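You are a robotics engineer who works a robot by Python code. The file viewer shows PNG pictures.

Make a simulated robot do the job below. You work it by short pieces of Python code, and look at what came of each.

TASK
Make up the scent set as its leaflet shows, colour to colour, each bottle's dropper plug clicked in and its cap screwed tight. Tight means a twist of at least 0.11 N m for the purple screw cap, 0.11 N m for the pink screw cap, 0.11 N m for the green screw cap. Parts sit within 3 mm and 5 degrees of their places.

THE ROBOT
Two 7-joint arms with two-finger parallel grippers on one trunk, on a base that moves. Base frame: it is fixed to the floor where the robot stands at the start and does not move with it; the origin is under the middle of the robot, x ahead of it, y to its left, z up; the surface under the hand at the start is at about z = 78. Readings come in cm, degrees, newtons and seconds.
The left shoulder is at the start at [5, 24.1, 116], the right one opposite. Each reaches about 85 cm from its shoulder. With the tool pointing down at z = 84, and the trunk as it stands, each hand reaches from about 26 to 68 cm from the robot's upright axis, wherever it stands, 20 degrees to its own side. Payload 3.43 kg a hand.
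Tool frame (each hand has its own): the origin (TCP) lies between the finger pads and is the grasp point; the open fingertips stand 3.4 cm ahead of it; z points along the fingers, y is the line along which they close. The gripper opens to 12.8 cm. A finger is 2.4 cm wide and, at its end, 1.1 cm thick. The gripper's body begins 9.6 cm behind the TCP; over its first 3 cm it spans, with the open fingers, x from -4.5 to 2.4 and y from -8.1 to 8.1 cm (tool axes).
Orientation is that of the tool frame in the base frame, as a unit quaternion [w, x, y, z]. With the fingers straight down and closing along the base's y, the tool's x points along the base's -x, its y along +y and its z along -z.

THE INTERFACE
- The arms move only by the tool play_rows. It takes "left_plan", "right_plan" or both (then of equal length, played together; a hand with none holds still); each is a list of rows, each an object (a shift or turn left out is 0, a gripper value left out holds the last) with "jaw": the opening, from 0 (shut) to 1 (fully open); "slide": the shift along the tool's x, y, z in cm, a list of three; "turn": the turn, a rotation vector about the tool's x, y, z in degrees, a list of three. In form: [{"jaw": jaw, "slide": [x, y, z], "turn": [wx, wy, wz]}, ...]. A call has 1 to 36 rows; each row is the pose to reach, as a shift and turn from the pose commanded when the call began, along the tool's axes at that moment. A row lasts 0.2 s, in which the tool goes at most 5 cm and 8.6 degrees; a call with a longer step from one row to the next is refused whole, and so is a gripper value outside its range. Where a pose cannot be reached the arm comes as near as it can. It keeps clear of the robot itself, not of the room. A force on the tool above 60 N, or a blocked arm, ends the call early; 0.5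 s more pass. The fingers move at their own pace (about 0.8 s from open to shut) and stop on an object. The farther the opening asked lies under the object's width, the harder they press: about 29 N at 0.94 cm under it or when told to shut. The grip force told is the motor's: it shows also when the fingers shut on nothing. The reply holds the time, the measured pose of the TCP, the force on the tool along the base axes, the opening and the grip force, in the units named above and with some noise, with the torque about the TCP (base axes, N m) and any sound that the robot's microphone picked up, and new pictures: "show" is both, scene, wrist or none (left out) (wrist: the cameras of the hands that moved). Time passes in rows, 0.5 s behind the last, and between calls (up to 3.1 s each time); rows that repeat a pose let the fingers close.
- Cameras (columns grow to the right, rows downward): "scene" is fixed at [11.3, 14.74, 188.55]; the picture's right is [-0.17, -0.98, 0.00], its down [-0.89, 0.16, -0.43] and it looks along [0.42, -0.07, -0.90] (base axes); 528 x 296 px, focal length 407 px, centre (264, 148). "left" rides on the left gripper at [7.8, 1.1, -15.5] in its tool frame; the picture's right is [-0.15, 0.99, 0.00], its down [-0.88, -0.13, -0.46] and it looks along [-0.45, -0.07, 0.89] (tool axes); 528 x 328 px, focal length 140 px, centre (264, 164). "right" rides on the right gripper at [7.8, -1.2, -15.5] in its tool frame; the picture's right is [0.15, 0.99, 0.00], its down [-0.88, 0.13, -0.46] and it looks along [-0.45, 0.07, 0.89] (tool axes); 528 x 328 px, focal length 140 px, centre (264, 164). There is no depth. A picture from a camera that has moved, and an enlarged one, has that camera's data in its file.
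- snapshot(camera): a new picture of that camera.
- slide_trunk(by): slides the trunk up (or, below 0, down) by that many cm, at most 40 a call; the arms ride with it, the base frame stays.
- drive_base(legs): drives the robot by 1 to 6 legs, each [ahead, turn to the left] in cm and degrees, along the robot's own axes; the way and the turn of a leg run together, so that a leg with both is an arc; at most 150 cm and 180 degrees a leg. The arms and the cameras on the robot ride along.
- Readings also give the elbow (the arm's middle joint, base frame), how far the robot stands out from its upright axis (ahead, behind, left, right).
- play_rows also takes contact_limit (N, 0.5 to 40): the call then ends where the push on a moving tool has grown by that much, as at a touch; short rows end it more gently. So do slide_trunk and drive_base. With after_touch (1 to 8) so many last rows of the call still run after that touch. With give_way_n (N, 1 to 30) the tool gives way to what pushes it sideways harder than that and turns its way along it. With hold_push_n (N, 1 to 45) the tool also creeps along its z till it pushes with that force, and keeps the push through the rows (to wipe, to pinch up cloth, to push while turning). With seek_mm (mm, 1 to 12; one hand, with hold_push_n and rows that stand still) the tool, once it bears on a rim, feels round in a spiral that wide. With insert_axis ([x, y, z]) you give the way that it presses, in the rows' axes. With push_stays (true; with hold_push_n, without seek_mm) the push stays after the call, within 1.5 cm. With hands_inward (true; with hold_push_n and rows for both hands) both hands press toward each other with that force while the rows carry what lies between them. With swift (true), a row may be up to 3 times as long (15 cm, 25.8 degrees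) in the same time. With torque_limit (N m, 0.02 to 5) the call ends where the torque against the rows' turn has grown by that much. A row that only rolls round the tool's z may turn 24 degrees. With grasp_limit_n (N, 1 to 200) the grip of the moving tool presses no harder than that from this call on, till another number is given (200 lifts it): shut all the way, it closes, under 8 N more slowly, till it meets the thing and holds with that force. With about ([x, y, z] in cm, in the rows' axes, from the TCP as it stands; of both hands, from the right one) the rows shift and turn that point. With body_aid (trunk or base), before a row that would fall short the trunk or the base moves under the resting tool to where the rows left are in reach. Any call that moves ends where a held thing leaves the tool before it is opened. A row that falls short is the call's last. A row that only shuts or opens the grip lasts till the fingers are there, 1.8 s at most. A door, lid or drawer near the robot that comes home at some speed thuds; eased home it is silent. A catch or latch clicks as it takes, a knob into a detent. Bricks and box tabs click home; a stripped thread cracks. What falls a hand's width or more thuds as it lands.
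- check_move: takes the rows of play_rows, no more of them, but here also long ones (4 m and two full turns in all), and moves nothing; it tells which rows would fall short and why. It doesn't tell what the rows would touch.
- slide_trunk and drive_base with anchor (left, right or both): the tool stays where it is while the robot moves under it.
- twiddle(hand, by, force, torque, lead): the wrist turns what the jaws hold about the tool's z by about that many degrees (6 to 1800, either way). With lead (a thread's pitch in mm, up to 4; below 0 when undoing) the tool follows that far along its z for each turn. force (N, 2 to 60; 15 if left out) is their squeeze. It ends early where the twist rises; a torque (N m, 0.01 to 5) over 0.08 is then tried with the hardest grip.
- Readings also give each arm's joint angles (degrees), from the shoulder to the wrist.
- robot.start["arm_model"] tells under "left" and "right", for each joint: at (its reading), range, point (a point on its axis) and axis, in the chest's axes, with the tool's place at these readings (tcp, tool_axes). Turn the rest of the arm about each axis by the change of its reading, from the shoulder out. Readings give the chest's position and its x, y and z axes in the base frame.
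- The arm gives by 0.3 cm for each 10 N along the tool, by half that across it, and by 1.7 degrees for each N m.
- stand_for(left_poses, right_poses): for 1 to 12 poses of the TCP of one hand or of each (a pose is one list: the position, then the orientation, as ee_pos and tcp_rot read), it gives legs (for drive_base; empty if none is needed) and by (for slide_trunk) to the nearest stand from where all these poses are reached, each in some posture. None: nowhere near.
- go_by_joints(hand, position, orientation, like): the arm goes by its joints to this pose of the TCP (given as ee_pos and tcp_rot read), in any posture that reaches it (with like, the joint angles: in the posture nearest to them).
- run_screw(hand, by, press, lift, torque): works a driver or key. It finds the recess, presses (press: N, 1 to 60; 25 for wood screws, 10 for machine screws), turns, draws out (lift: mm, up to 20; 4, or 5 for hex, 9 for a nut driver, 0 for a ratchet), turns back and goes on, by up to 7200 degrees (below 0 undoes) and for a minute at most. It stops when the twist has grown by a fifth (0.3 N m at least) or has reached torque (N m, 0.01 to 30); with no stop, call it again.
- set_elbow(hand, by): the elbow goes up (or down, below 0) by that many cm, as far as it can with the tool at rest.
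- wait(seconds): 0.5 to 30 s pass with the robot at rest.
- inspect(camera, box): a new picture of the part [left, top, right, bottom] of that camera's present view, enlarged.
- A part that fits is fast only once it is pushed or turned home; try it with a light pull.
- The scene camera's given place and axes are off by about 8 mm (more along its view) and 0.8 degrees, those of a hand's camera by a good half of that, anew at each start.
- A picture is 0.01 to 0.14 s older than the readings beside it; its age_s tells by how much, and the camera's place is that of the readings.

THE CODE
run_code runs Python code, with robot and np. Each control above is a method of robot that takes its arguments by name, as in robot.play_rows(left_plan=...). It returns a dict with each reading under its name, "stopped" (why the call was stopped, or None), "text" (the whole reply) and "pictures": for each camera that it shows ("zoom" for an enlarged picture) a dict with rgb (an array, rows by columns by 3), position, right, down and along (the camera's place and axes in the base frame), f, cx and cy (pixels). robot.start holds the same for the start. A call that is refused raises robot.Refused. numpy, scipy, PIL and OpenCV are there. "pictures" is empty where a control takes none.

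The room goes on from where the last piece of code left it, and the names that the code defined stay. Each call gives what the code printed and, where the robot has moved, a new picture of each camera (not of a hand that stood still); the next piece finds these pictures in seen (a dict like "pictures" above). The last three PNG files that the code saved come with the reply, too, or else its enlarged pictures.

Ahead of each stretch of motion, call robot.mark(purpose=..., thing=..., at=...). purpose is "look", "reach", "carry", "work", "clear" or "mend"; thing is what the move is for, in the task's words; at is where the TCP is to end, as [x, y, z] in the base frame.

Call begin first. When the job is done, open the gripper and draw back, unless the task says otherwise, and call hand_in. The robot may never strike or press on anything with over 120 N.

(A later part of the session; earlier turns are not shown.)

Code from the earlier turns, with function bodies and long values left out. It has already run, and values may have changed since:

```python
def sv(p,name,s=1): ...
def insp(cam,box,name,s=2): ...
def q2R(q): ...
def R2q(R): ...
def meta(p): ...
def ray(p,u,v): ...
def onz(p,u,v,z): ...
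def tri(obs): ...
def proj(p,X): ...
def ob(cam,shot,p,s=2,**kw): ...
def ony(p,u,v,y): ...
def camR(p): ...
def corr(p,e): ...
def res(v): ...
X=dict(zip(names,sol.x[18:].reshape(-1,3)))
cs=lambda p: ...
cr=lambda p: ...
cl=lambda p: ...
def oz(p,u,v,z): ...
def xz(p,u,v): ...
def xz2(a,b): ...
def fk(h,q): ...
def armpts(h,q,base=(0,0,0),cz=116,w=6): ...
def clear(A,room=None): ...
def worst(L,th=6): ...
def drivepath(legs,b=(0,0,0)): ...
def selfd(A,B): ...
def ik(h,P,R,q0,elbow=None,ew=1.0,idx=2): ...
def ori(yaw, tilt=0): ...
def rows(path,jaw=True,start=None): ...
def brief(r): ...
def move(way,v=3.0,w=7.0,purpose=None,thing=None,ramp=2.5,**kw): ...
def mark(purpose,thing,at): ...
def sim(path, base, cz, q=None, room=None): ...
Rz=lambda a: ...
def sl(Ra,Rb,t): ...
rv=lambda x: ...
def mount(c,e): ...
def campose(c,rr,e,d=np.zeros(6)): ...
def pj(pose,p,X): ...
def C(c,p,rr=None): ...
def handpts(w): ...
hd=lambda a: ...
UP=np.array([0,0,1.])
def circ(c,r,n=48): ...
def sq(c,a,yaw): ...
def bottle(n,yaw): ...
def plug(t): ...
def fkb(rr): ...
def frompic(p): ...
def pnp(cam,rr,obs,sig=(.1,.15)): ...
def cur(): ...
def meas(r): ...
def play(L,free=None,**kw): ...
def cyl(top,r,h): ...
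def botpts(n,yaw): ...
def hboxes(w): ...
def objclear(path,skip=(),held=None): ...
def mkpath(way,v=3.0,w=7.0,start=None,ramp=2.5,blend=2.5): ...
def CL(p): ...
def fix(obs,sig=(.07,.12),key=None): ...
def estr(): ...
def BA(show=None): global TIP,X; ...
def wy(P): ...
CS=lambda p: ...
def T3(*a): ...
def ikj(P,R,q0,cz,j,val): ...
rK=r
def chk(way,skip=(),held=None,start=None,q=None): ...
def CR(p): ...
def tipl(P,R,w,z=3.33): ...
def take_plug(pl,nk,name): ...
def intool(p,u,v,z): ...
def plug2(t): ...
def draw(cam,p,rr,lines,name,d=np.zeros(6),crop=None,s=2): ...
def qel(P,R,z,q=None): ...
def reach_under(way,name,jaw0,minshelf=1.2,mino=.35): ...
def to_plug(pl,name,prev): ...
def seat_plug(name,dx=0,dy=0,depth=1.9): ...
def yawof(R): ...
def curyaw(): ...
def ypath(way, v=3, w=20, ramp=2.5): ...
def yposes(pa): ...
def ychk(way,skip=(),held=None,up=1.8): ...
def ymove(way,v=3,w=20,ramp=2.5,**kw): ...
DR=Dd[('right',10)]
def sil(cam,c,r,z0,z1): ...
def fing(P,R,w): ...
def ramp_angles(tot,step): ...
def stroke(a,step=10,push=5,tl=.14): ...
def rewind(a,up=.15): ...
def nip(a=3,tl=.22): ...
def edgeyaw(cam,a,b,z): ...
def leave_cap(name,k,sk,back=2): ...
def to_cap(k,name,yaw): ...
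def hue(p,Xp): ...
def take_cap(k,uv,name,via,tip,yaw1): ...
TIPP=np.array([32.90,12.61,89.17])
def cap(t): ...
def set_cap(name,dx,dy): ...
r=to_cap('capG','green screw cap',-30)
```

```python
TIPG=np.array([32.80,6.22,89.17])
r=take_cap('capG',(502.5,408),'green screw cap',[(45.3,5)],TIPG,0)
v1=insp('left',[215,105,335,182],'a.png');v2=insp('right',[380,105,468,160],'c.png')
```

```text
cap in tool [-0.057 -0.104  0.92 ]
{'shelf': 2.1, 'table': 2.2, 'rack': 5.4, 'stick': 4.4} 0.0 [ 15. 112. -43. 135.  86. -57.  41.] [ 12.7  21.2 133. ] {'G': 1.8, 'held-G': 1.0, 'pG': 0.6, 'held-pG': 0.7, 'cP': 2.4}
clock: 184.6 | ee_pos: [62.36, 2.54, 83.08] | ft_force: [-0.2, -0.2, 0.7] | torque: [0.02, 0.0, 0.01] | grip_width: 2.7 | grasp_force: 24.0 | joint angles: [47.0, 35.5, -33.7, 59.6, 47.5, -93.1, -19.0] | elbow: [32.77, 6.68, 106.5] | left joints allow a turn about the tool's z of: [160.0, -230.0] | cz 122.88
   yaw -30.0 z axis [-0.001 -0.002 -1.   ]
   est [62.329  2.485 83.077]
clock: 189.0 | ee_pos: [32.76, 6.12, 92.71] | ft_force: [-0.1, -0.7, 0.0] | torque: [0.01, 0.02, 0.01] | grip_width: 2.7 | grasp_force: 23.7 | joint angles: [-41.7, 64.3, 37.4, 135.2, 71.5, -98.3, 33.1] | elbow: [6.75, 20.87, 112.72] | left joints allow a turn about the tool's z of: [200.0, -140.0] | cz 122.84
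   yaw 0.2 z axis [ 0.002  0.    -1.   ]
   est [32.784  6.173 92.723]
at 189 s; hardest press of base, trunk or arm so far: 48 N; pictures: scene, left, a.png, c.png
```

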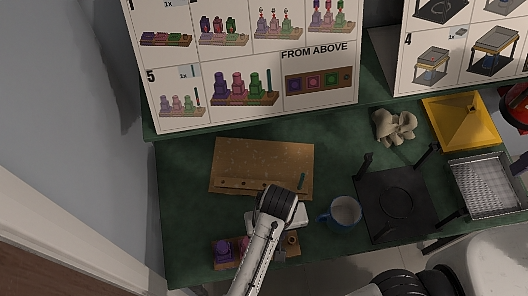

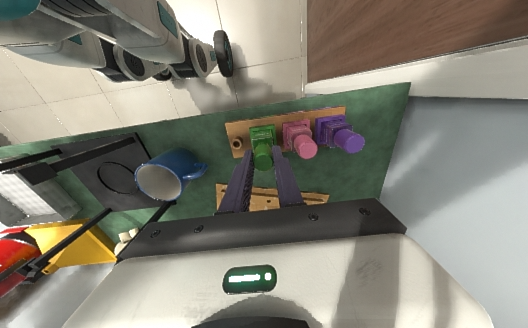

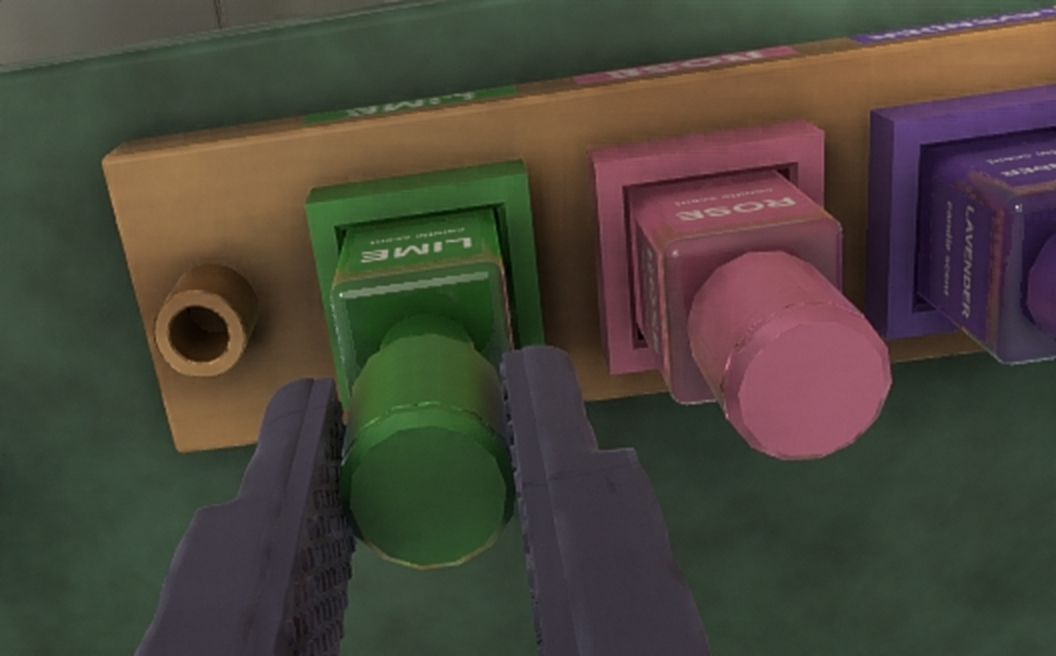

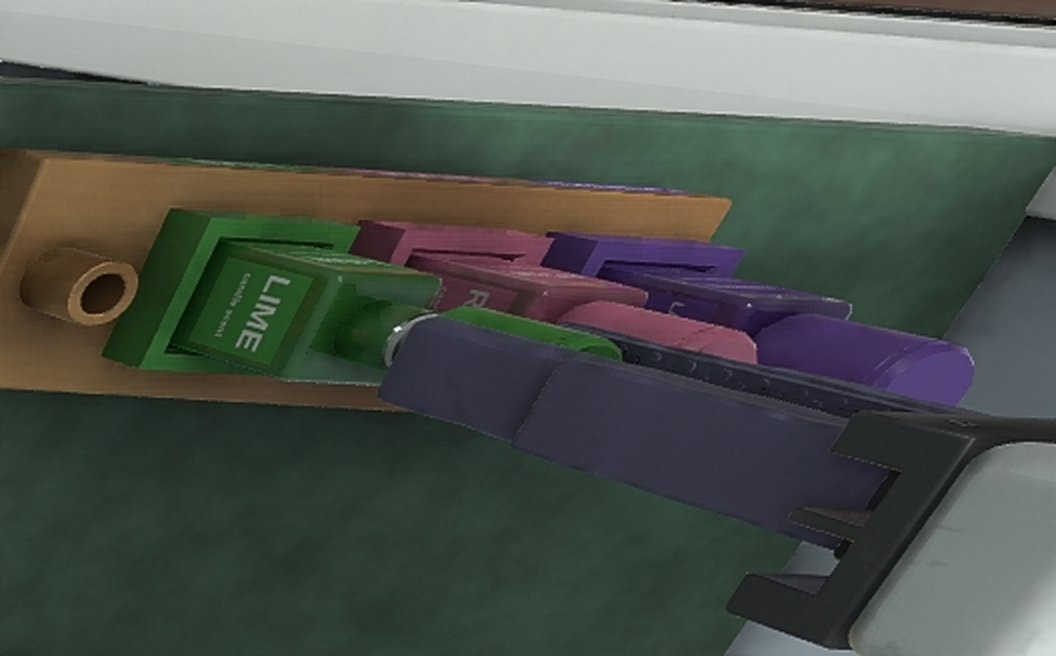

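```python
fix([(v1,'gNL',(527,173)),(v1,'gNR',(304,204)),(v1,'pNR',(594,164)),(v1,'pNL',(824,132)),(v1,'vNR',(892,123)),(v1,'pFR',(612,374)),(v1,'tube',(200,334))],sig=(.12,.2))
P,R,g=cur();print(P,R[:,2])
ct=intool(v1,428,495,.75);cb=P+R@(ct+[0,0,3.45]);print('cap in tool',ct,cb,cb-TIPG)
nb=np.r_[TIPG[:2],85.85]
draw('left',v1,estr(),cap(P+R@ct)+[sq(nb-.1*UP,3.3,-.5),circ(nb,.92)],'a.png',crop=1,s=4)
draw('right',v2,rK,sil(CR(v2),cb,1.4,cb[2],cb[2]+3.3)+sil(CR(v2),nb,.92,85.85,87.5)+[circ(TIPG-1.42*UP,.9)],'b.png',DR,crop=1,s=5)
```

```text
pnp [ 0.033  0.064  0.027  0.001 -0.026  0.141] [-0.1  0.2  1.3  1.2  0.6 -0.3 -0.9 -0.2  0.5 -0.7 -0.6  0.4 -0.5 -0.2  0.3  0.5  0.2  0.  -0.1  0.7]
[32.817  6.236 92.75 ] [ 0.001 -0.    -1.   ]
cap in tool [0.009 0.01  0.75 ] [32.813  6.246 88.551] [ 0.013  0.026 -0.619]
at 189 s; hardest press of base, trunk or arm so far: 48 N; pictures: a.png, b.png
```

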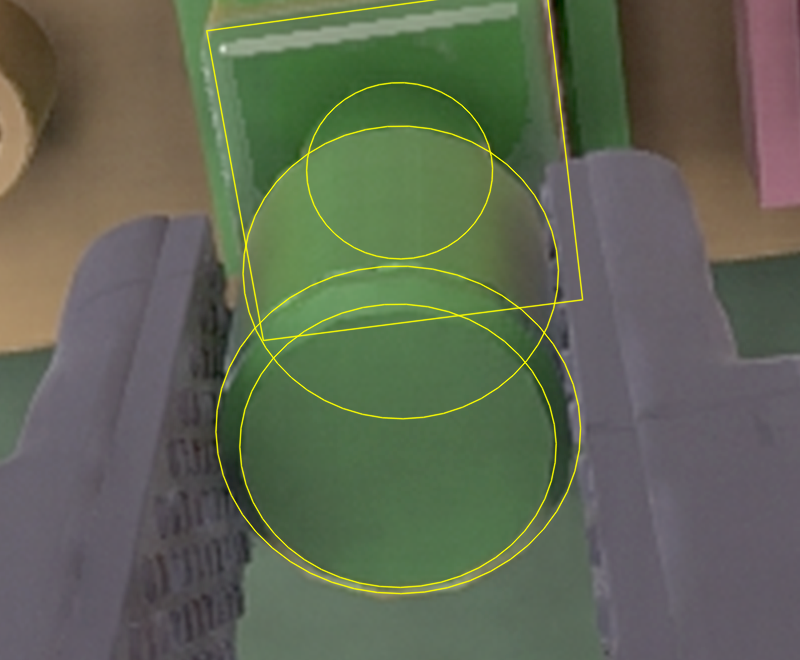

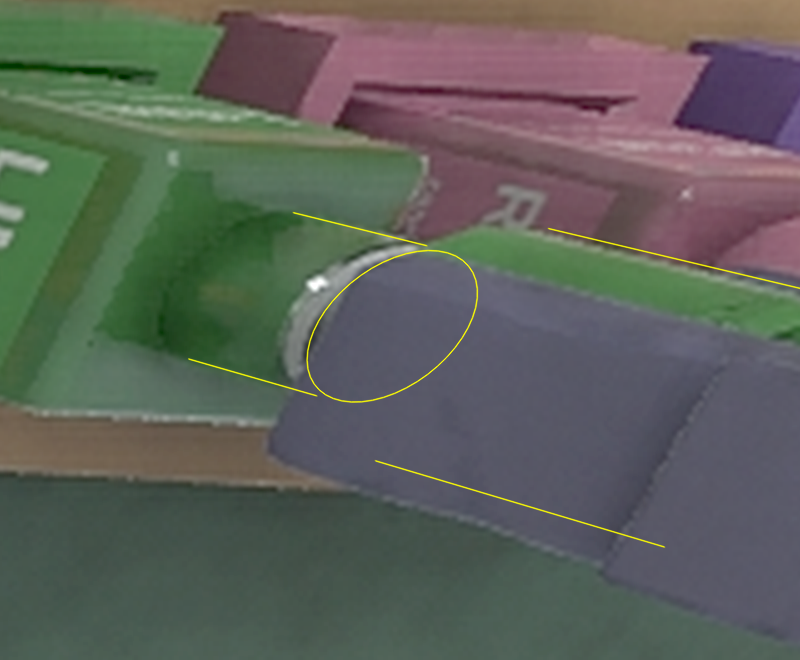

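```python
P,R,g=cur();P1=P+[-.06,-.06,0];mark('carry','green screw cap',P1-1.8*UP)
r=play(rows([(P1-z*UP,R,g) for z in (.1,.4,.8,1.2,1.55,1.9,2.2)],False),contact_limit=4);print('drop',P-cur()[0],fkb(r)[0])
mark('work','green screw cap',np.r_[TIPG[:2],90.2])
r=stroke(190,13,4,.14)
if cur()[0][2]<91.1 and not r['stopped']:
    rewind(315,.12)
    r=stroke(315,10.5,5,.14)
    if not r['stopped']:
        rewind(280)
        r=stroke(272,8,7,.15)
    if r['stopped'] and 'torque' in r['stopped']: r=nip()
v1=insp('left',[205,110,325,187],'a.png');v2=insp('right',[380,105,468,160],'b.png');t1=insp('scene',[260,160,348,210],'c.png')
```

```text
clock: 190.9 | ee_pos: [32.76, 6.21, 91.12] | ft_force: [-0.2, 0.4, 0.4] | torque: [0.04, 0.04, -0.02] | grip_width: 2.71 | grasp_force: 24.1 | joint angles: [-42.2, 63.9, 34.3, 134.5, 68.8, -95.7, 32.9] | elbow: [6.3, 20.78, 112.28] | left joints allow a turn about the tool's z of: [210.0, -150.0] | stopped in row 7 (left hand): the force on the tool changed by as much as was asked; the commanded pose now lies on the row's line, as far along as the tool got | cz 122.83
   yaw 0.2 z axis [ 0.002  0.002 -1.   ]
   est [32.751  6.168 91.116]
drop [0.066 0.068 1.634] [32.801  6.259 84.225]
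clock: 194.7 | ee_pos: [32.66, 6.12, 90.79] | ft_force: [-0.3, 0.9, 2.2] | torque: [0.06, 0.03, 0.03] | grip_width: 2.71 | grasp_force: 24.5 | joint angles: [-55.9, 70.7, 42.7, 134.2, 72.2, -87.1, -154.6] | elbow: [7.3, 21.71, 116.83] | left joints allow a turn about the tool's z of: [20.0, -340.0] | cz 122.83
   yaw 170.0 z axis [-0.    -0.002 -1.   ]
   est [32.741  6.149 90.896]
turned 190.3 drop [0.01  0.019 0.22 ] [32.826  6.253 84.05 ]
clock: 199.1 | ee_pos: [32.77, 6.02, 90.97] | ft_force: [0.0, -0.1, 0.0] | torque: [0.0, -0.05, -0.01] | grip_width: 2.71 | grasp_force: 23.5 | joint angles: [-35.1, 58.8, 30.5, 134.6, 65.7, -101.4, 155.6] | elbow: [6.32, 19.45, 109.78] | left joints allow a turn about the tool's z of: [330.0, -20.0] | cz 122.83
   yaw 125.2 z axis [-0.001  0.003 -1.   ]
   est [32.756  6.085 90.993]
clock: 206.0 | ee_pos: [32.76, 6.1, 90.69] | ft_force: [1.8, 2.9, 4.5] | torque: [0.1, -0.02, 0.04] | grip_width: 2.69 | grasp_force: 23.2 | joint angles: [-58.6, 71.4, 44.0, 134.5, 71.6, -85.4, -153.8] | elbow: [7.22, 22.31, 117.19] | left joints allow a turn about the tool's z of: [20.0, -340.0] | cz 122.83
   yaw 169.9 z axis [ 0.008  0.001 -1.   ]
   est [32.753  6.15  90.672]
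turned 315.1 drop [ 0.003 -0.066  0.321] [32.799  6.238 83.789]
clock: 210.4 | ee_pos: [32.74, 5.98, 90.58] | ft_force: [0.9, 0.3, 0.9] | torque: [0.01, -0.01, -0.01] | grip_width: 2.66 | grasp_force: 22.3 | joint angles: [-35.2, 59.0, 30.0, 134.3, 65.6, -100.9, 120.4] | elbow: [6.18, 19.52, 109.53] | left joints allow a turn about the tool's z of: [300.0, -60.0] | cz 122.85
   yaw 89.8 z axis [-0.001  0.001 -1.   ]
   est [32.746  6.065 90.701]
clock: 216.6 | ee_pos: [32.84, 6.07, 90.56] | ft_force: [-0.3, 1.1, -0.1] | torque: [0.08, 0.02, -0.11] | grip_width: 2.65 | grasp_force: 22.3 | joint angles: [-53.3, 70.4, 39.7, 134.4, 70.5, -87.9, -78.8] | elbow: [7.48, 21.82, 116.13] | left joints allow a turn about the tool's z of: [90.0, -260.0] | stopped in row 28 (left hand): the torque grew by the amount asked; the commanded pose is now the measured one | cz 122.83
   yaw -114.8 z axis [ 0.001  0.013 -1.   ]
   est [32.797  6.147 90.557]
turned 204.7 drop [-0.051 -0.082  0.144] [32.845  6.241 83.723]
clock: 217.5 | ee_pos: [32.91, 6.05, 90.62] | ft_force: [1.3, 1.5, 7.8] | torque: [-0.06, 0.11, 0.18] | grip_width: 2.65 | grasp_force: 22.0 | joint angles: [-53.3, 70.7, 39.6, 134.1, 70.7, -87.6, -81.1] | elbow: [7.67, 21.87, 116.21] | left joints allow a turn about the tool's z of: [90.0, -260.0] | cz 122.85
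   yaw -117.1 z axis [ 0.001  0.01  -1.   ]
   est [32.914  6.123 90.547]
turned 2.2782024719513316
at 217 s; hardest press of base, trunk or arm so far: 48 N; pictures: scene, left, a.png, b.png, c.png
```

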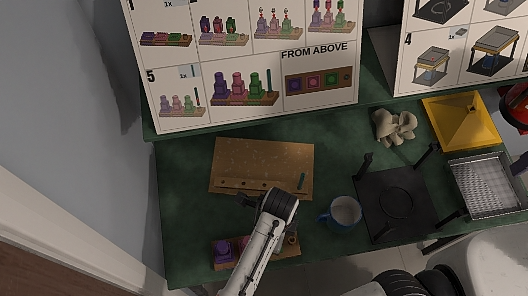

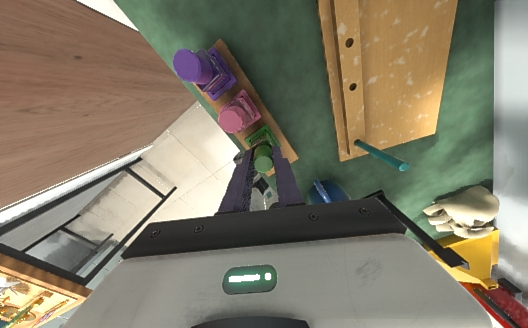

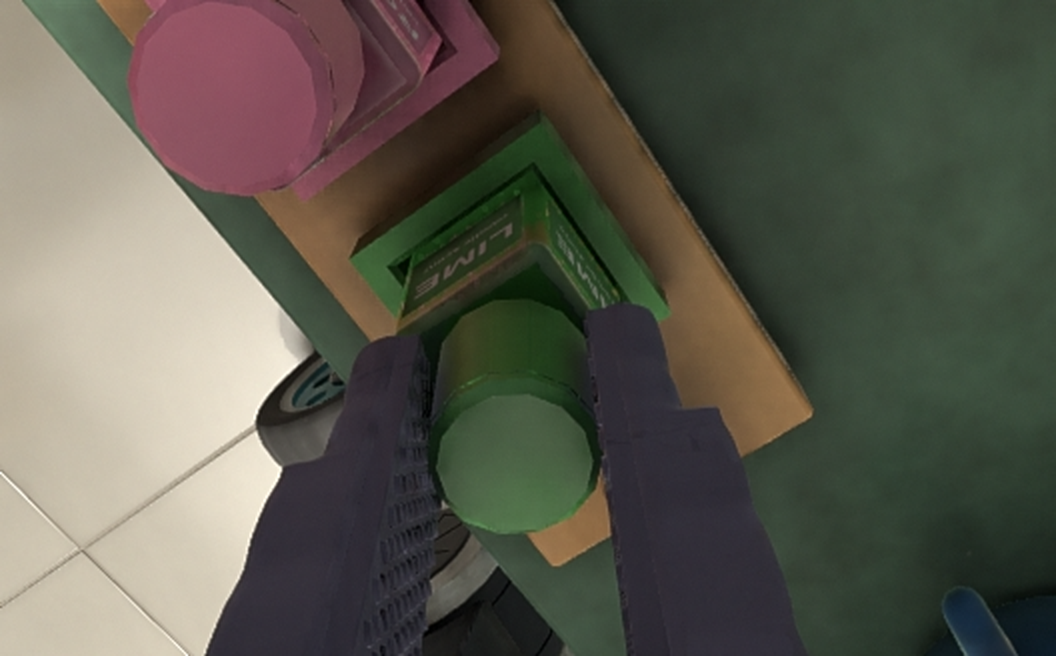

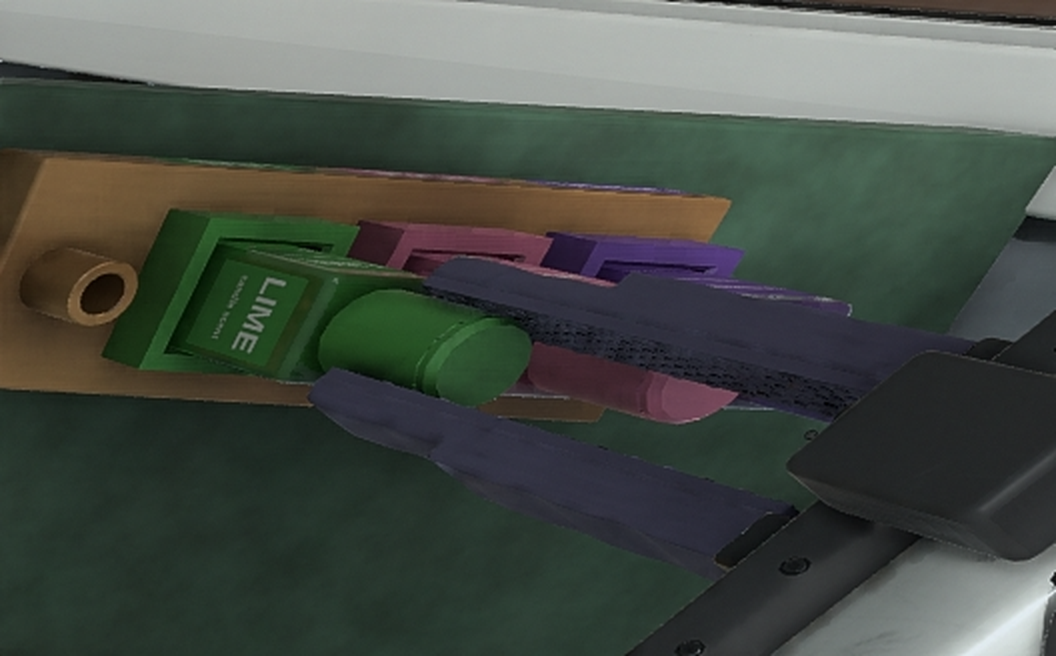

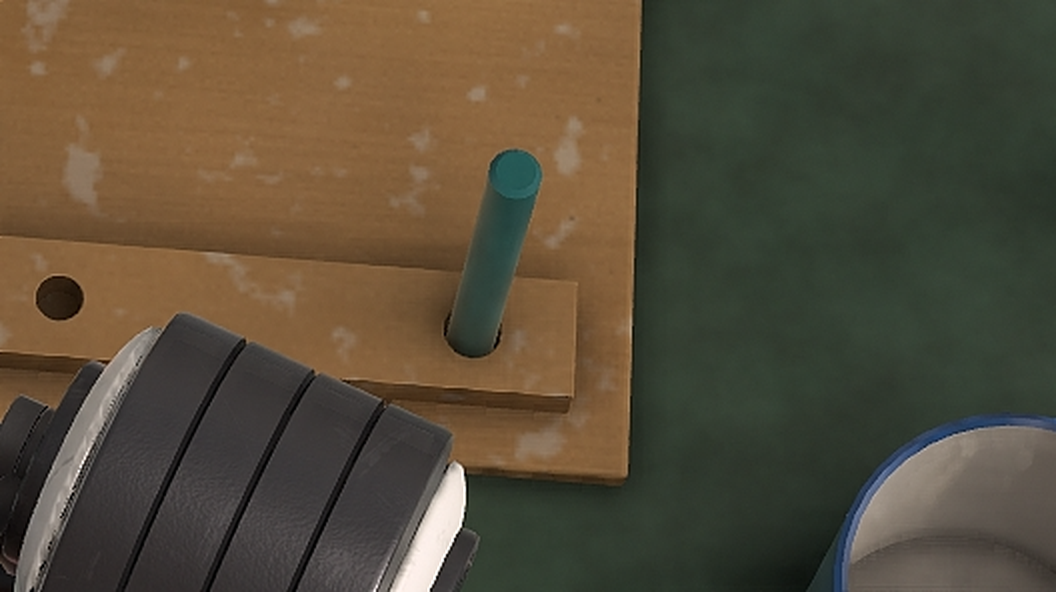

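```python
print(oz(CS(t1),515,173,90.06))
leave_cap('green screw cap','cG','g',1.6)
P,R,g=cur();Rg=ori(-58,25);G=np.r_[X['stickTop'][:2],87.0];Pg=G-1.85*Rg[:,2]
way=[(P+4.6*UP,R,4.6),(P+[6,-1,4.2],sl(R,Rg,.5),4),(Pg-4.5*hd(-58)+1.5*UP,Rg,3.6),(Pg,Rg,3.6)]
s,o=chk(way)
assert s[0].get('shelf',9)>2 and s[0].get('handle',9)>2 and min(o.values())>.6
r=move(way,3,7.5,purpose='reach',thing='stick')
v1=insp('left',[190,100,340,205],'a.png');v2=insp('right',[345,145,433,200],'b.png');t1=insp('scene',[260,160,348,210],'c.png')
```

```text
[47.371 -4.573 90.06 ]
clock: 218.5 | ee_pos: [32.59, 5.98, 90.28] | ft_force: [-0.4, -0.6, -0.3] | mean force: [0.3, 0.7, 2.6] | torque: [-0.01, 0.03, -0.02] | grip_width: 4.54 | grasp_force: 0.0 | joint angles: [-51.5, 69.5, 37.9, 134.4, 69.8, -88.4, -80.1] | elbow: [7.14, 21.81, 115.7] | left joints allow a turn about the tool's z of: [90.0, -260.0] | cz 122.85
   yaw -115.8 z axis [ 0.002  0.008 -1.   ]
   est [32.679  5.999 90.318]
{'rack': 5.6, 'tube': 5.5, 'mug': 3.5, 'stick': 0.9} 0.0 [-54. 106.  23. 117.  94. -33. -21.] [ 22.3  20.6 126.6] {'G': 1.4, 'stick': 1.2, 'pG': 1.6, 'cG': 0.8}
clock: 221.8 | ee_pos: [47.12, -3.97, 88.74] | ft_force: [-0.3, -0.2, 0.4] | torque: [-0.03, -0.02, -0.03] | grip_width: 3.56 | grasp_force: 0.0 | joint angles: [2.9, 69.4, -15.2, 116.1, 76.6, -66.1, -25.3] | elbow: [16.19, 20.3, 111.73] | left joints allow a turn about the tool's z of: [140.0, -220.0] | cz 122.87
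   yaw -58.2 z axis [ 0.221 -0.358 -0.907]
   est [47.012 -3.961 88.708]
at 222 s; hardest press of base, trunk or arm so far: 48 N; pictures: scene, left, a.png, b.png, c.png
```

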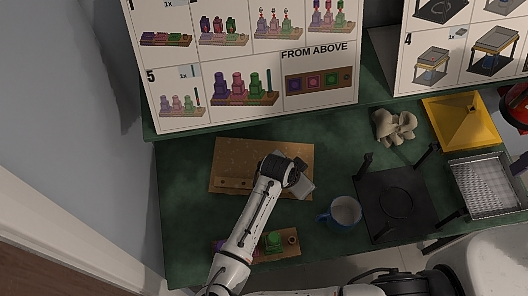

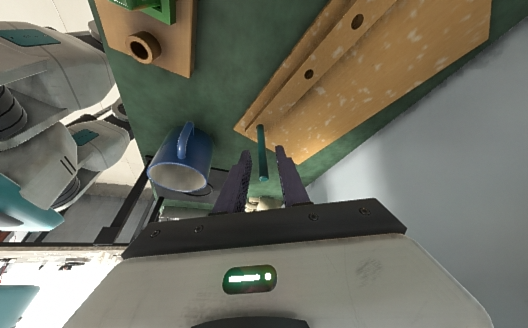

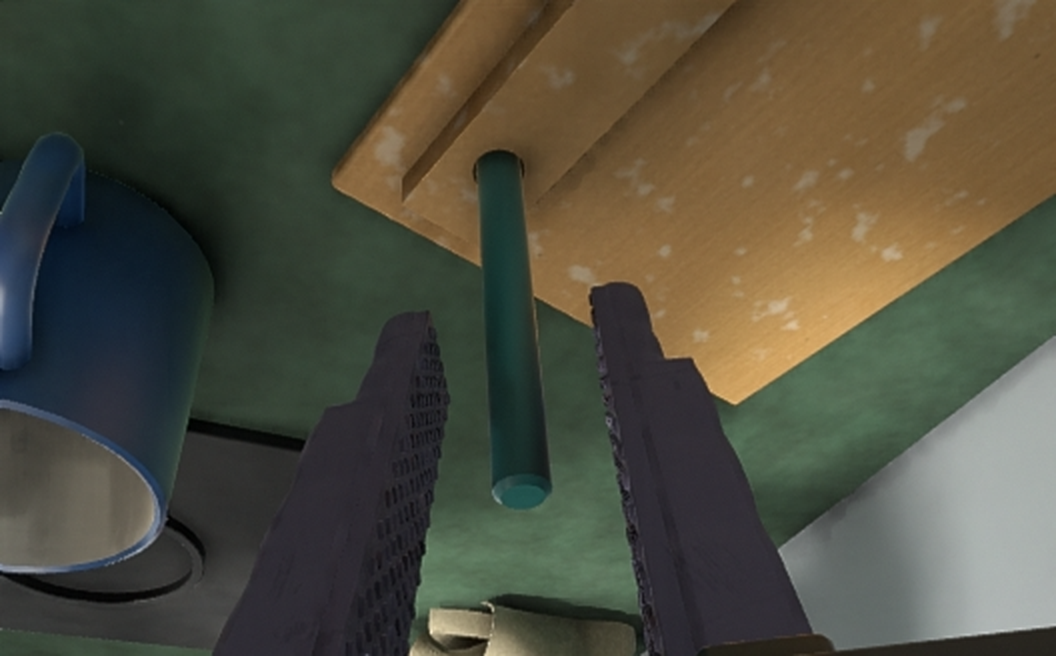

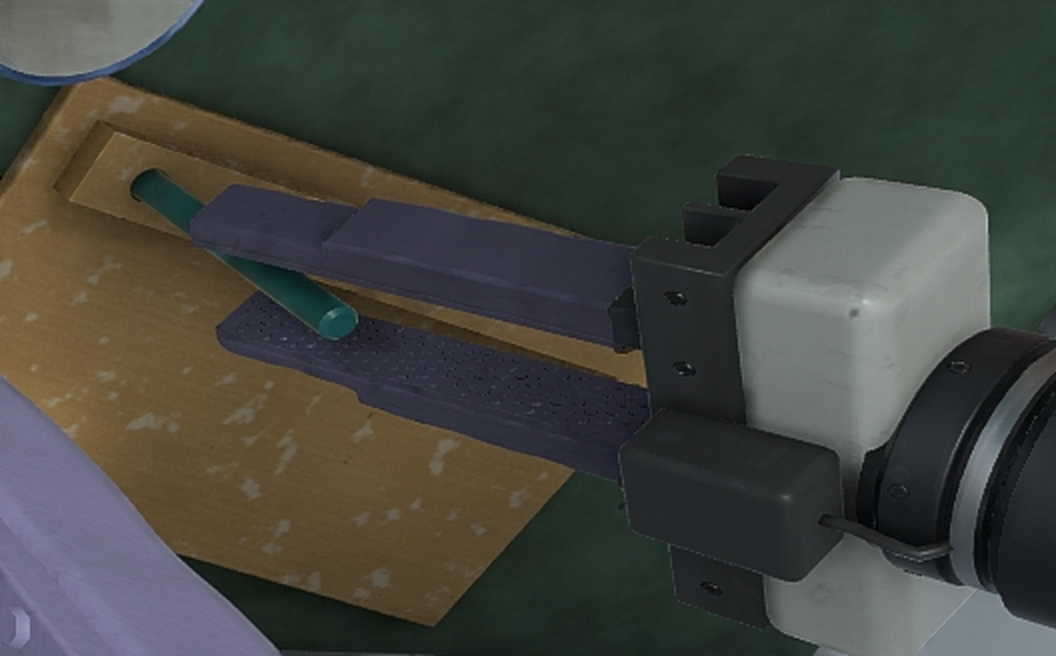

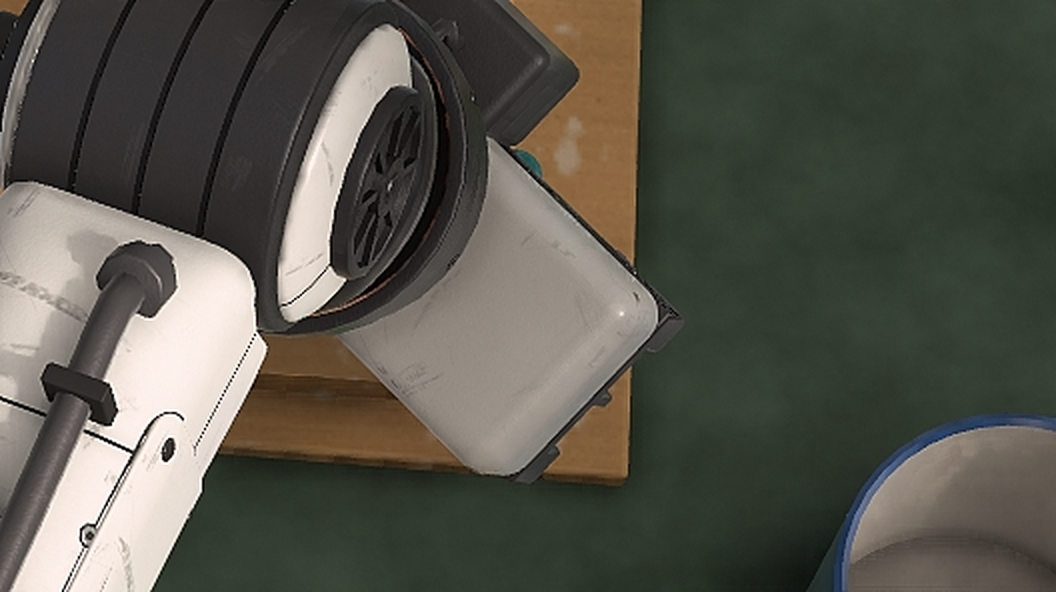

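```python
fix([(v1,'stickTop',(522,496)),(v1,'sNR',(402,204))],sig=(.12,.15))
P,R,g=cur();t=R.T@(X['stickTop']-P);print(t)
sh=[0,float(t[1]),0];t[1]=0;P1=P+R@sh
Ph=X['tube']+(.6+11.2)*UP-R@t
def wy(P): return [(P+3.6*UP,R),(Ph+[3,-1.1,.7],R),(Ph,R)]
s,o=chk(wy(P1),('stick',),(cyl(X['stickTop'],.58,11.2)-P1)@R,start=(P1,R,1.1))
assert s[0].get('shelf',9)>2 and s[0].get('handle',9)>2 and min(o.values(),default=9)>.6
mark('reach','stick',P1)
r=play([{'slide':sh,'jaw':2.3/12.8},{'slide':sh,'jaw':0.2/12.8}]);assert .8<r['left_grip_width']<1.4
P,R,g=cur();L=rows([(P+z*UP,R,g) for z in (.3,.9)]+mkpath(wy(P),2.4,start=(P+.9*UP,R,g)),False)
c=robot.check_move(left_plan=L);assert 'every row' in c['text'],c['text']
mark('carry','stick',Ph);r=play(L)
v1=insp('left',[205,105,335,190],'a.png');v2=insp('right',[360,100,448,155],'b.png');t1=insp('scene',[240,215,328,265],'c.png')
```

```text
pnp [ 0.02  -0.016 -0.168 -0.056 -0.004  0.012] [ 0.  -0.5 -0.   0.6  0.2 -0.1 -1.4 -0.4 -0.   0.1]
[-1.274 -0.089 -1.079]
{'shelf': 5.7, 'mug': 4.0, 'stick': -0.5} 0.0 [-49.  44.  48. 138.  80. -85. -42.] [ -1.7  16.  107.9] {'cG': 2.4}
clock: 222.9 | ee_pos: [46.91, -4.0, 88.79] | ft_force: [0.8, -0.1, 0.3] | torque: [0.0, 0.01, -0.01] | grip_width: 1.08 | grasp_force: 29.3 | joint angles: [1.8, 69.9, -14.6, 116.7, 76.5, -65.1, -25.2] | elbow: [16.08, 20.48, 112.0] | left joints allow a turn about the tool's z of: [150.0, -220.0] | cz 122.87
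   yaw -58.3 z axis [ 0.229 -0.358 -0.905]
   est [46.957 -4.023 88.541]
clock: 225.9 | ee_pos: [32.28, 1.64, 92.76] | ft_force: [0.5, -0.9, -0.5] | torque: [-0.01, 0.01, -0.01] | grip_width: 1.08 | grasp_force: 28.5 | joint angles: [-48.0, 43.5, 48.2, 137.4, 80.2, -86.4, -42.6] | elbow: [-2.09, 15.5, 107.59] | left joints allow a turn about the tool's z of: [130.0, -220.0] | cz 122.83
   yaw -58.2 z axis [ 0.222 -0.36  -0.906]
   est [32.337  1.57  92.689]
at 226 s; hardest press of base, trunk or arm so far: 48 N; pictures: scene, left, a.png, b.png, c.png
```

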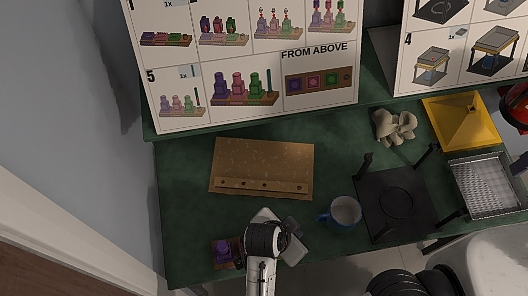

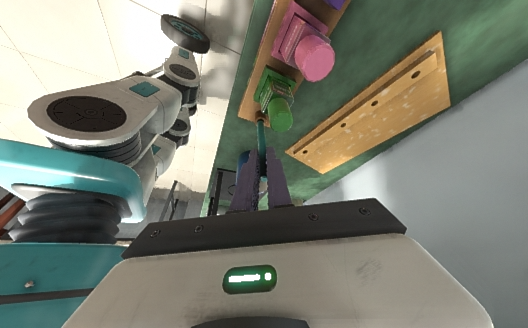

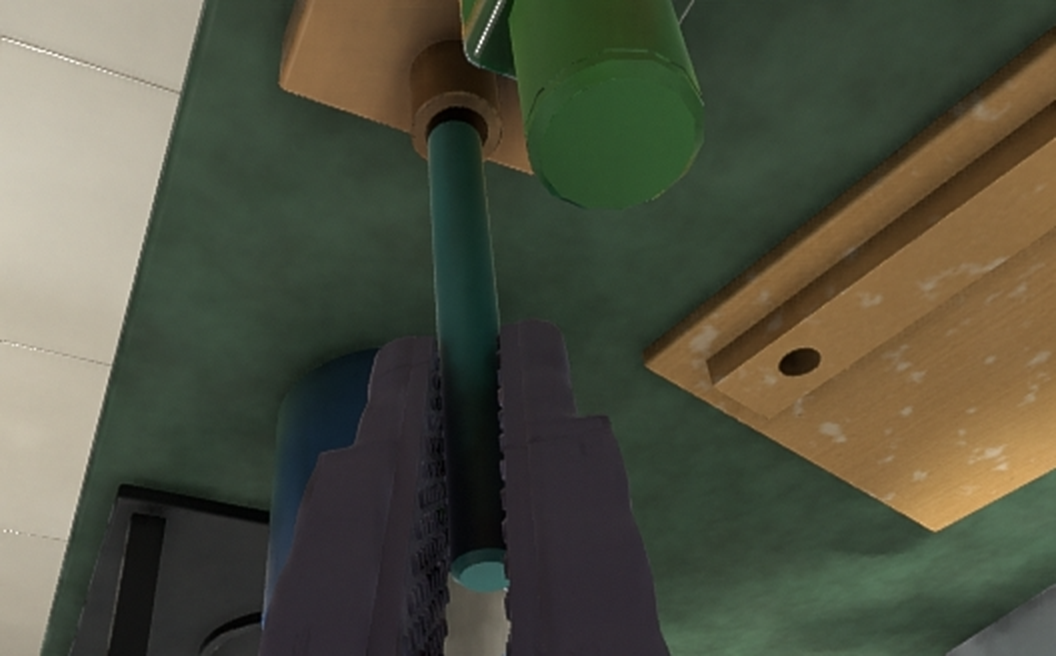

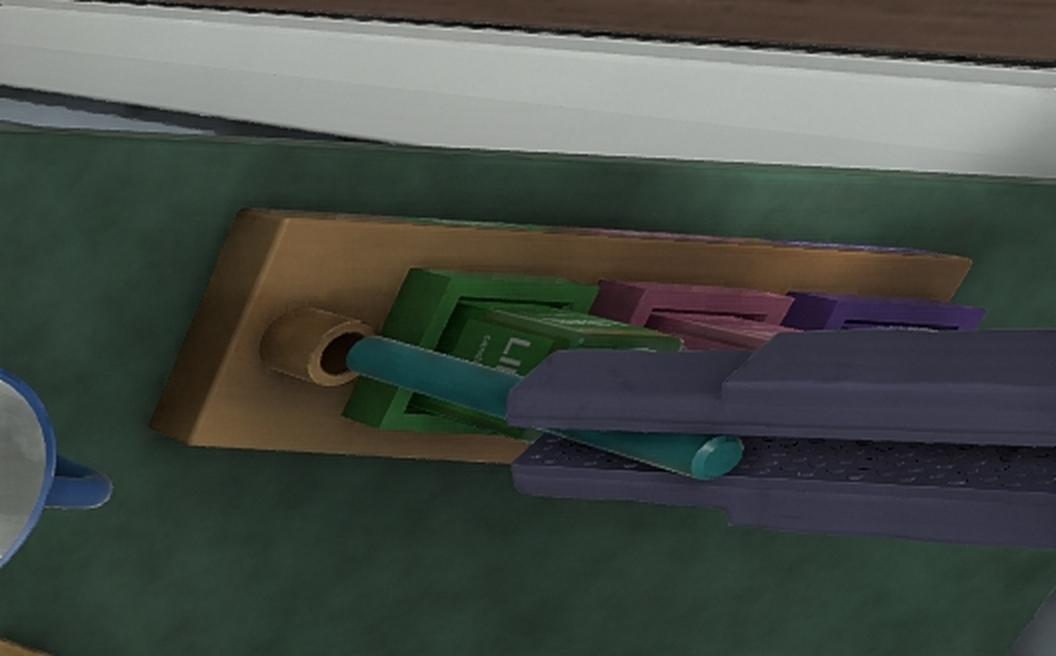

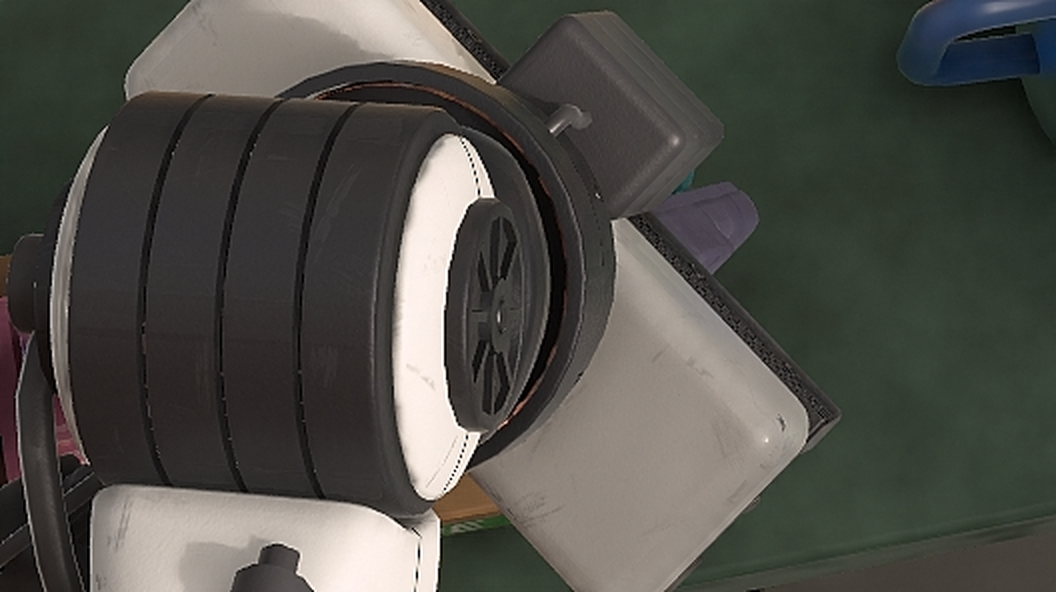

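```python
fix([(v1,'tube',(457,128)),(v1,'sNR',(714,386)),(v1,'sFR',(768,419))],sig=(.1,.2))
e,res_=T3((CL(v1),455.5,141),(CR(v2),368,355));tp,res2=T3((CL(v1),484,574),(CR(v2),719,457));tb,res3=T3((CL(v1),457,128),(CR(v2),341,352.5))
print(e,res_,tp,res2,tb,res3,X['tube'])
L=[circ(X['tube'],1.0),circ(X['tube'],.67),circ(np.r_[X['tube'][:2],83.1],.56)]
draw('left',v1,estr(),L+sil(CL(v1),X['tube'],.57,83.1,84.5),'a.png',crop=1,s=8)
draw('right',v2,rK,L+sil(CR(v2),X['tube'],.57,83.1,85.5),'b.png',DR,crop=1,s=8)
```

```text
pnp [-0.046 -0.026  0.044 -0.025 -0.02   0.136] [-0.4  0.1 -0.7 -0.3  2.3  0.3 -0.5 -0.3  0.4 -0.1 -0.1  0.7]
[32.63   1.064 83.097] [0.0, 0.0] [32.618  0.989 94.327] [0.03, 0.03] [32.76   0.893 82.3  ] [0.02, 0.02] [32.736  0.932 82.36 ]
at 226 s; hardest press of base, trunk or arm so far: 48 N; pictures: a.png, b.png
```

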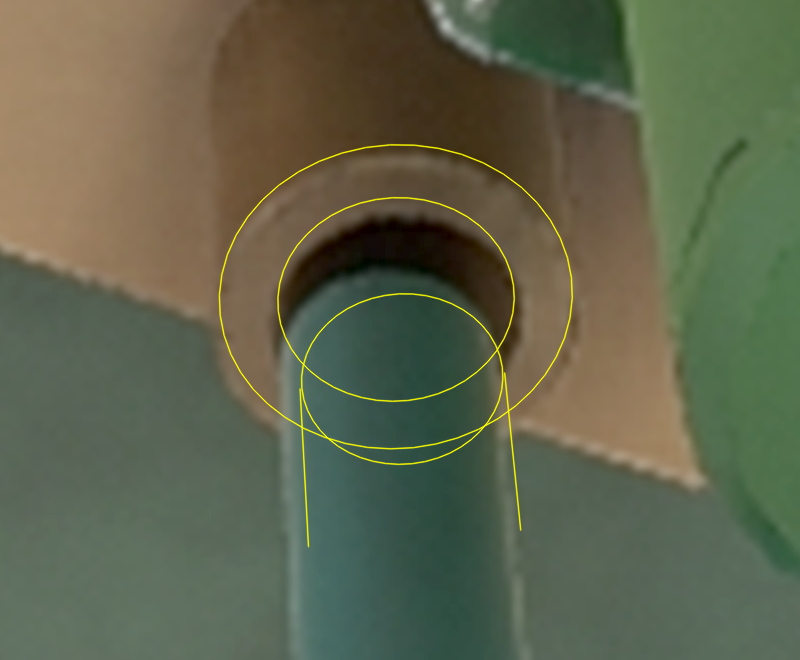

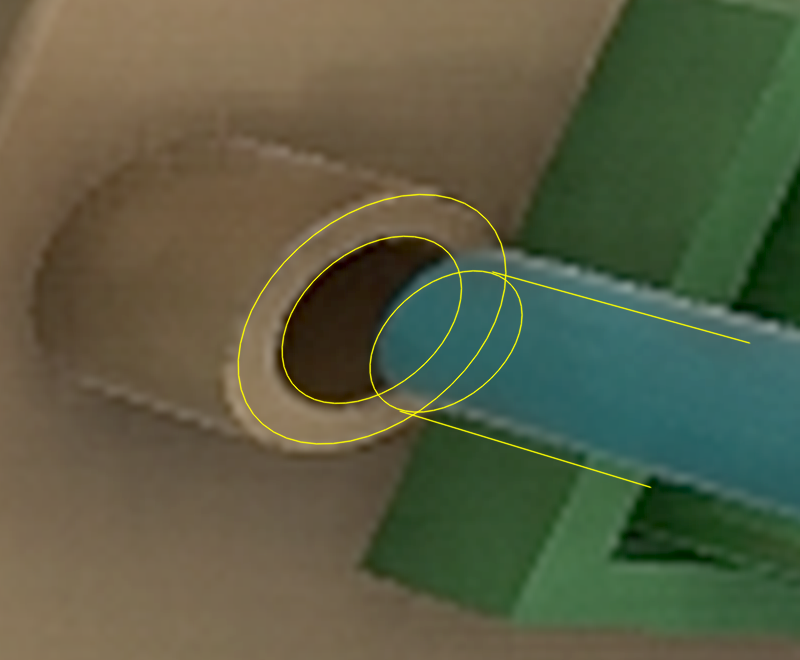

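```python
P,R,g=cur();P1=P+[.16,-.13,0]
r=move([(P1-.35*UP,R),(P1-3.5*UP,R)],v=.45,ramp=1.5,purpose='carry',thing='stick',contact_limit=4)
print('drop',P-cur()[0])
v1=insp('left',[205,100,335,185],'a.png');v2=insp('right',[360,100,448,155],'b.png')
```

```text
clock: 227.2 | ee_pos: [32.47, 1.52, 92.08] | ft_force: [0.0, 0.6, -0.7] | torque: [-0.01, 0.01, 0.0] | grip_width: 1.08 | grasp_force: 28.8 | joint angles: [-47.8, 43.7, 46.3, 136.9, 79.0, -85.2, -42.7] | elbow: [-1.84, 15.64, 107.29] | left joints allow a turn about the tool's z of: [130.0, -220.0] | stopped in row 4 (left hand): the force on the tool changed by as much as was asked; the commanded pose now lies on the row's line, as far along as the tool got | cz 122.84
   yaw -58.2 z axis [ 0.222 -0.36  -0.906]
   est [32.484  1.381 92.045]
drop [-0.194  0.163  0.688]
at 227 s; hardest press of base, trunk or arm so far: 48 N; pictures: scene, left, a.png, b.png
```

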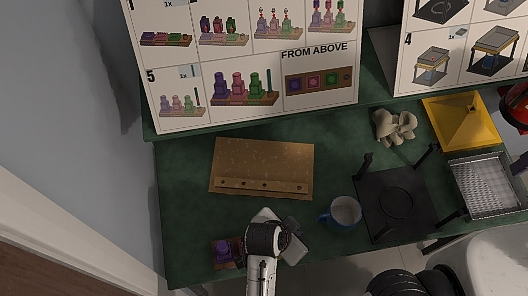

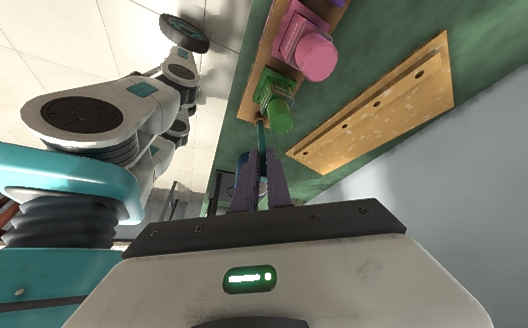

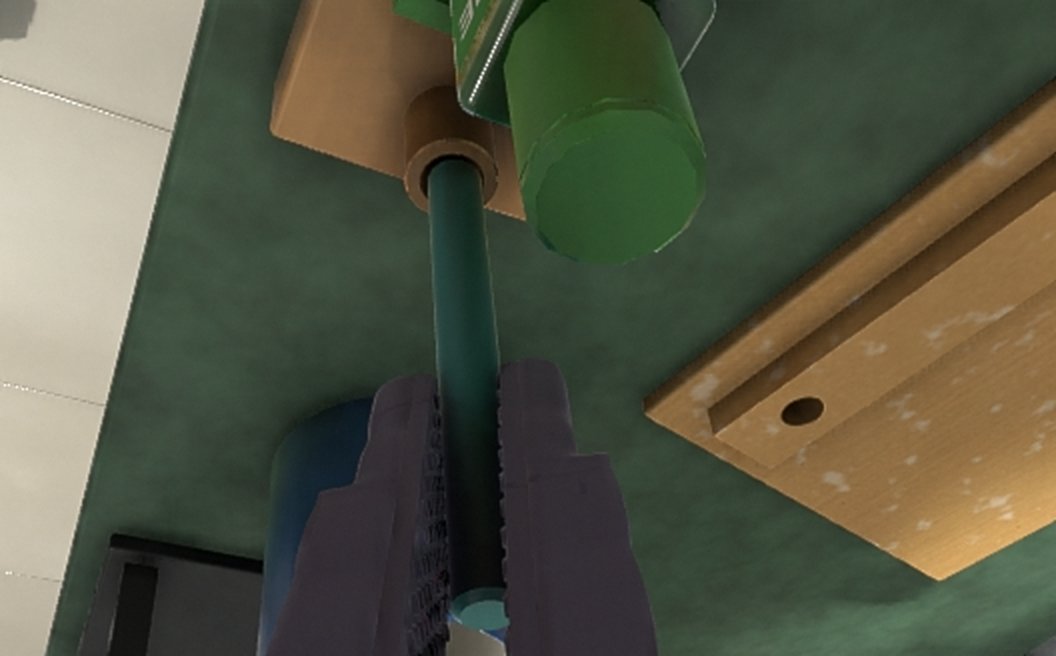

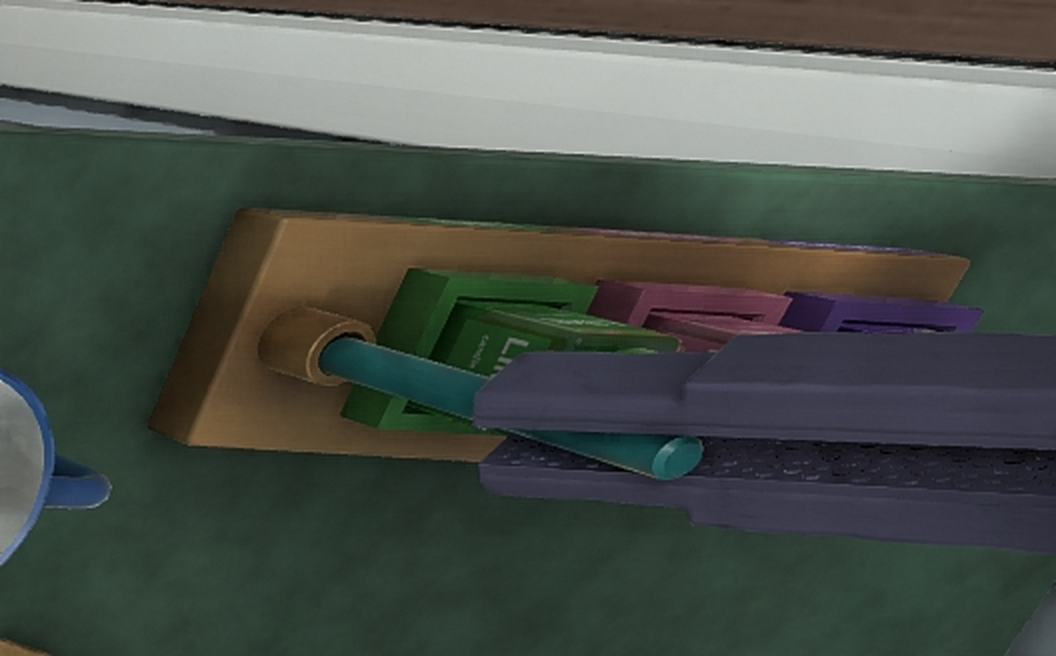

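```python
P,R,g=cur();P1=P+[-.085,.02,0]
mark('carry','stick',P1-2.1*UP)
r=play(rows([(P1+.05*UP,R,g)]+[(P1-z*UP,R,g) for z in (.05,.3,.7,1.15,1.6,2.0,2.35,2.65)],False),contact_limit=4)
print('drop',P-cur()[0])
v1=insp('left',[205,100,335,185],'a.png');v2=insp('right',[360,100,448,155],'b.png')
```

```text
clock: 229.6 | ee_pos: [32.34, 1.53, 90.26] | ft_force: [-0.2, 1.0, 0.5] | torque: [0.04, 0.01, -0.01] | grip_width: 1.08 | grasp_force: 29.0 | joint angles: [-48.0, 42.6, 42.7, 135.3, 76.0, -82.6, -44.6] | elbow: [-2.28, 15.17, 107.18] | left joints allow a turn about the tool's z of: [130.0, -230.0] | stopped in row 9 (left hand): the force on the tool changed by as much as was asked; the commanded pose now lies on the row's line, as far along as the tool got | cz 122.83
   yaw -58.2 z axis [ 0.222 -0.36  -0.906]
   est [32.435  1.433 90.096]
drop [ 0.049 -0.051  1.949]
at 230 s; hardest press of base, trunk or arm so far: 48 N; pictures: scene, left, a.png, b.png
```

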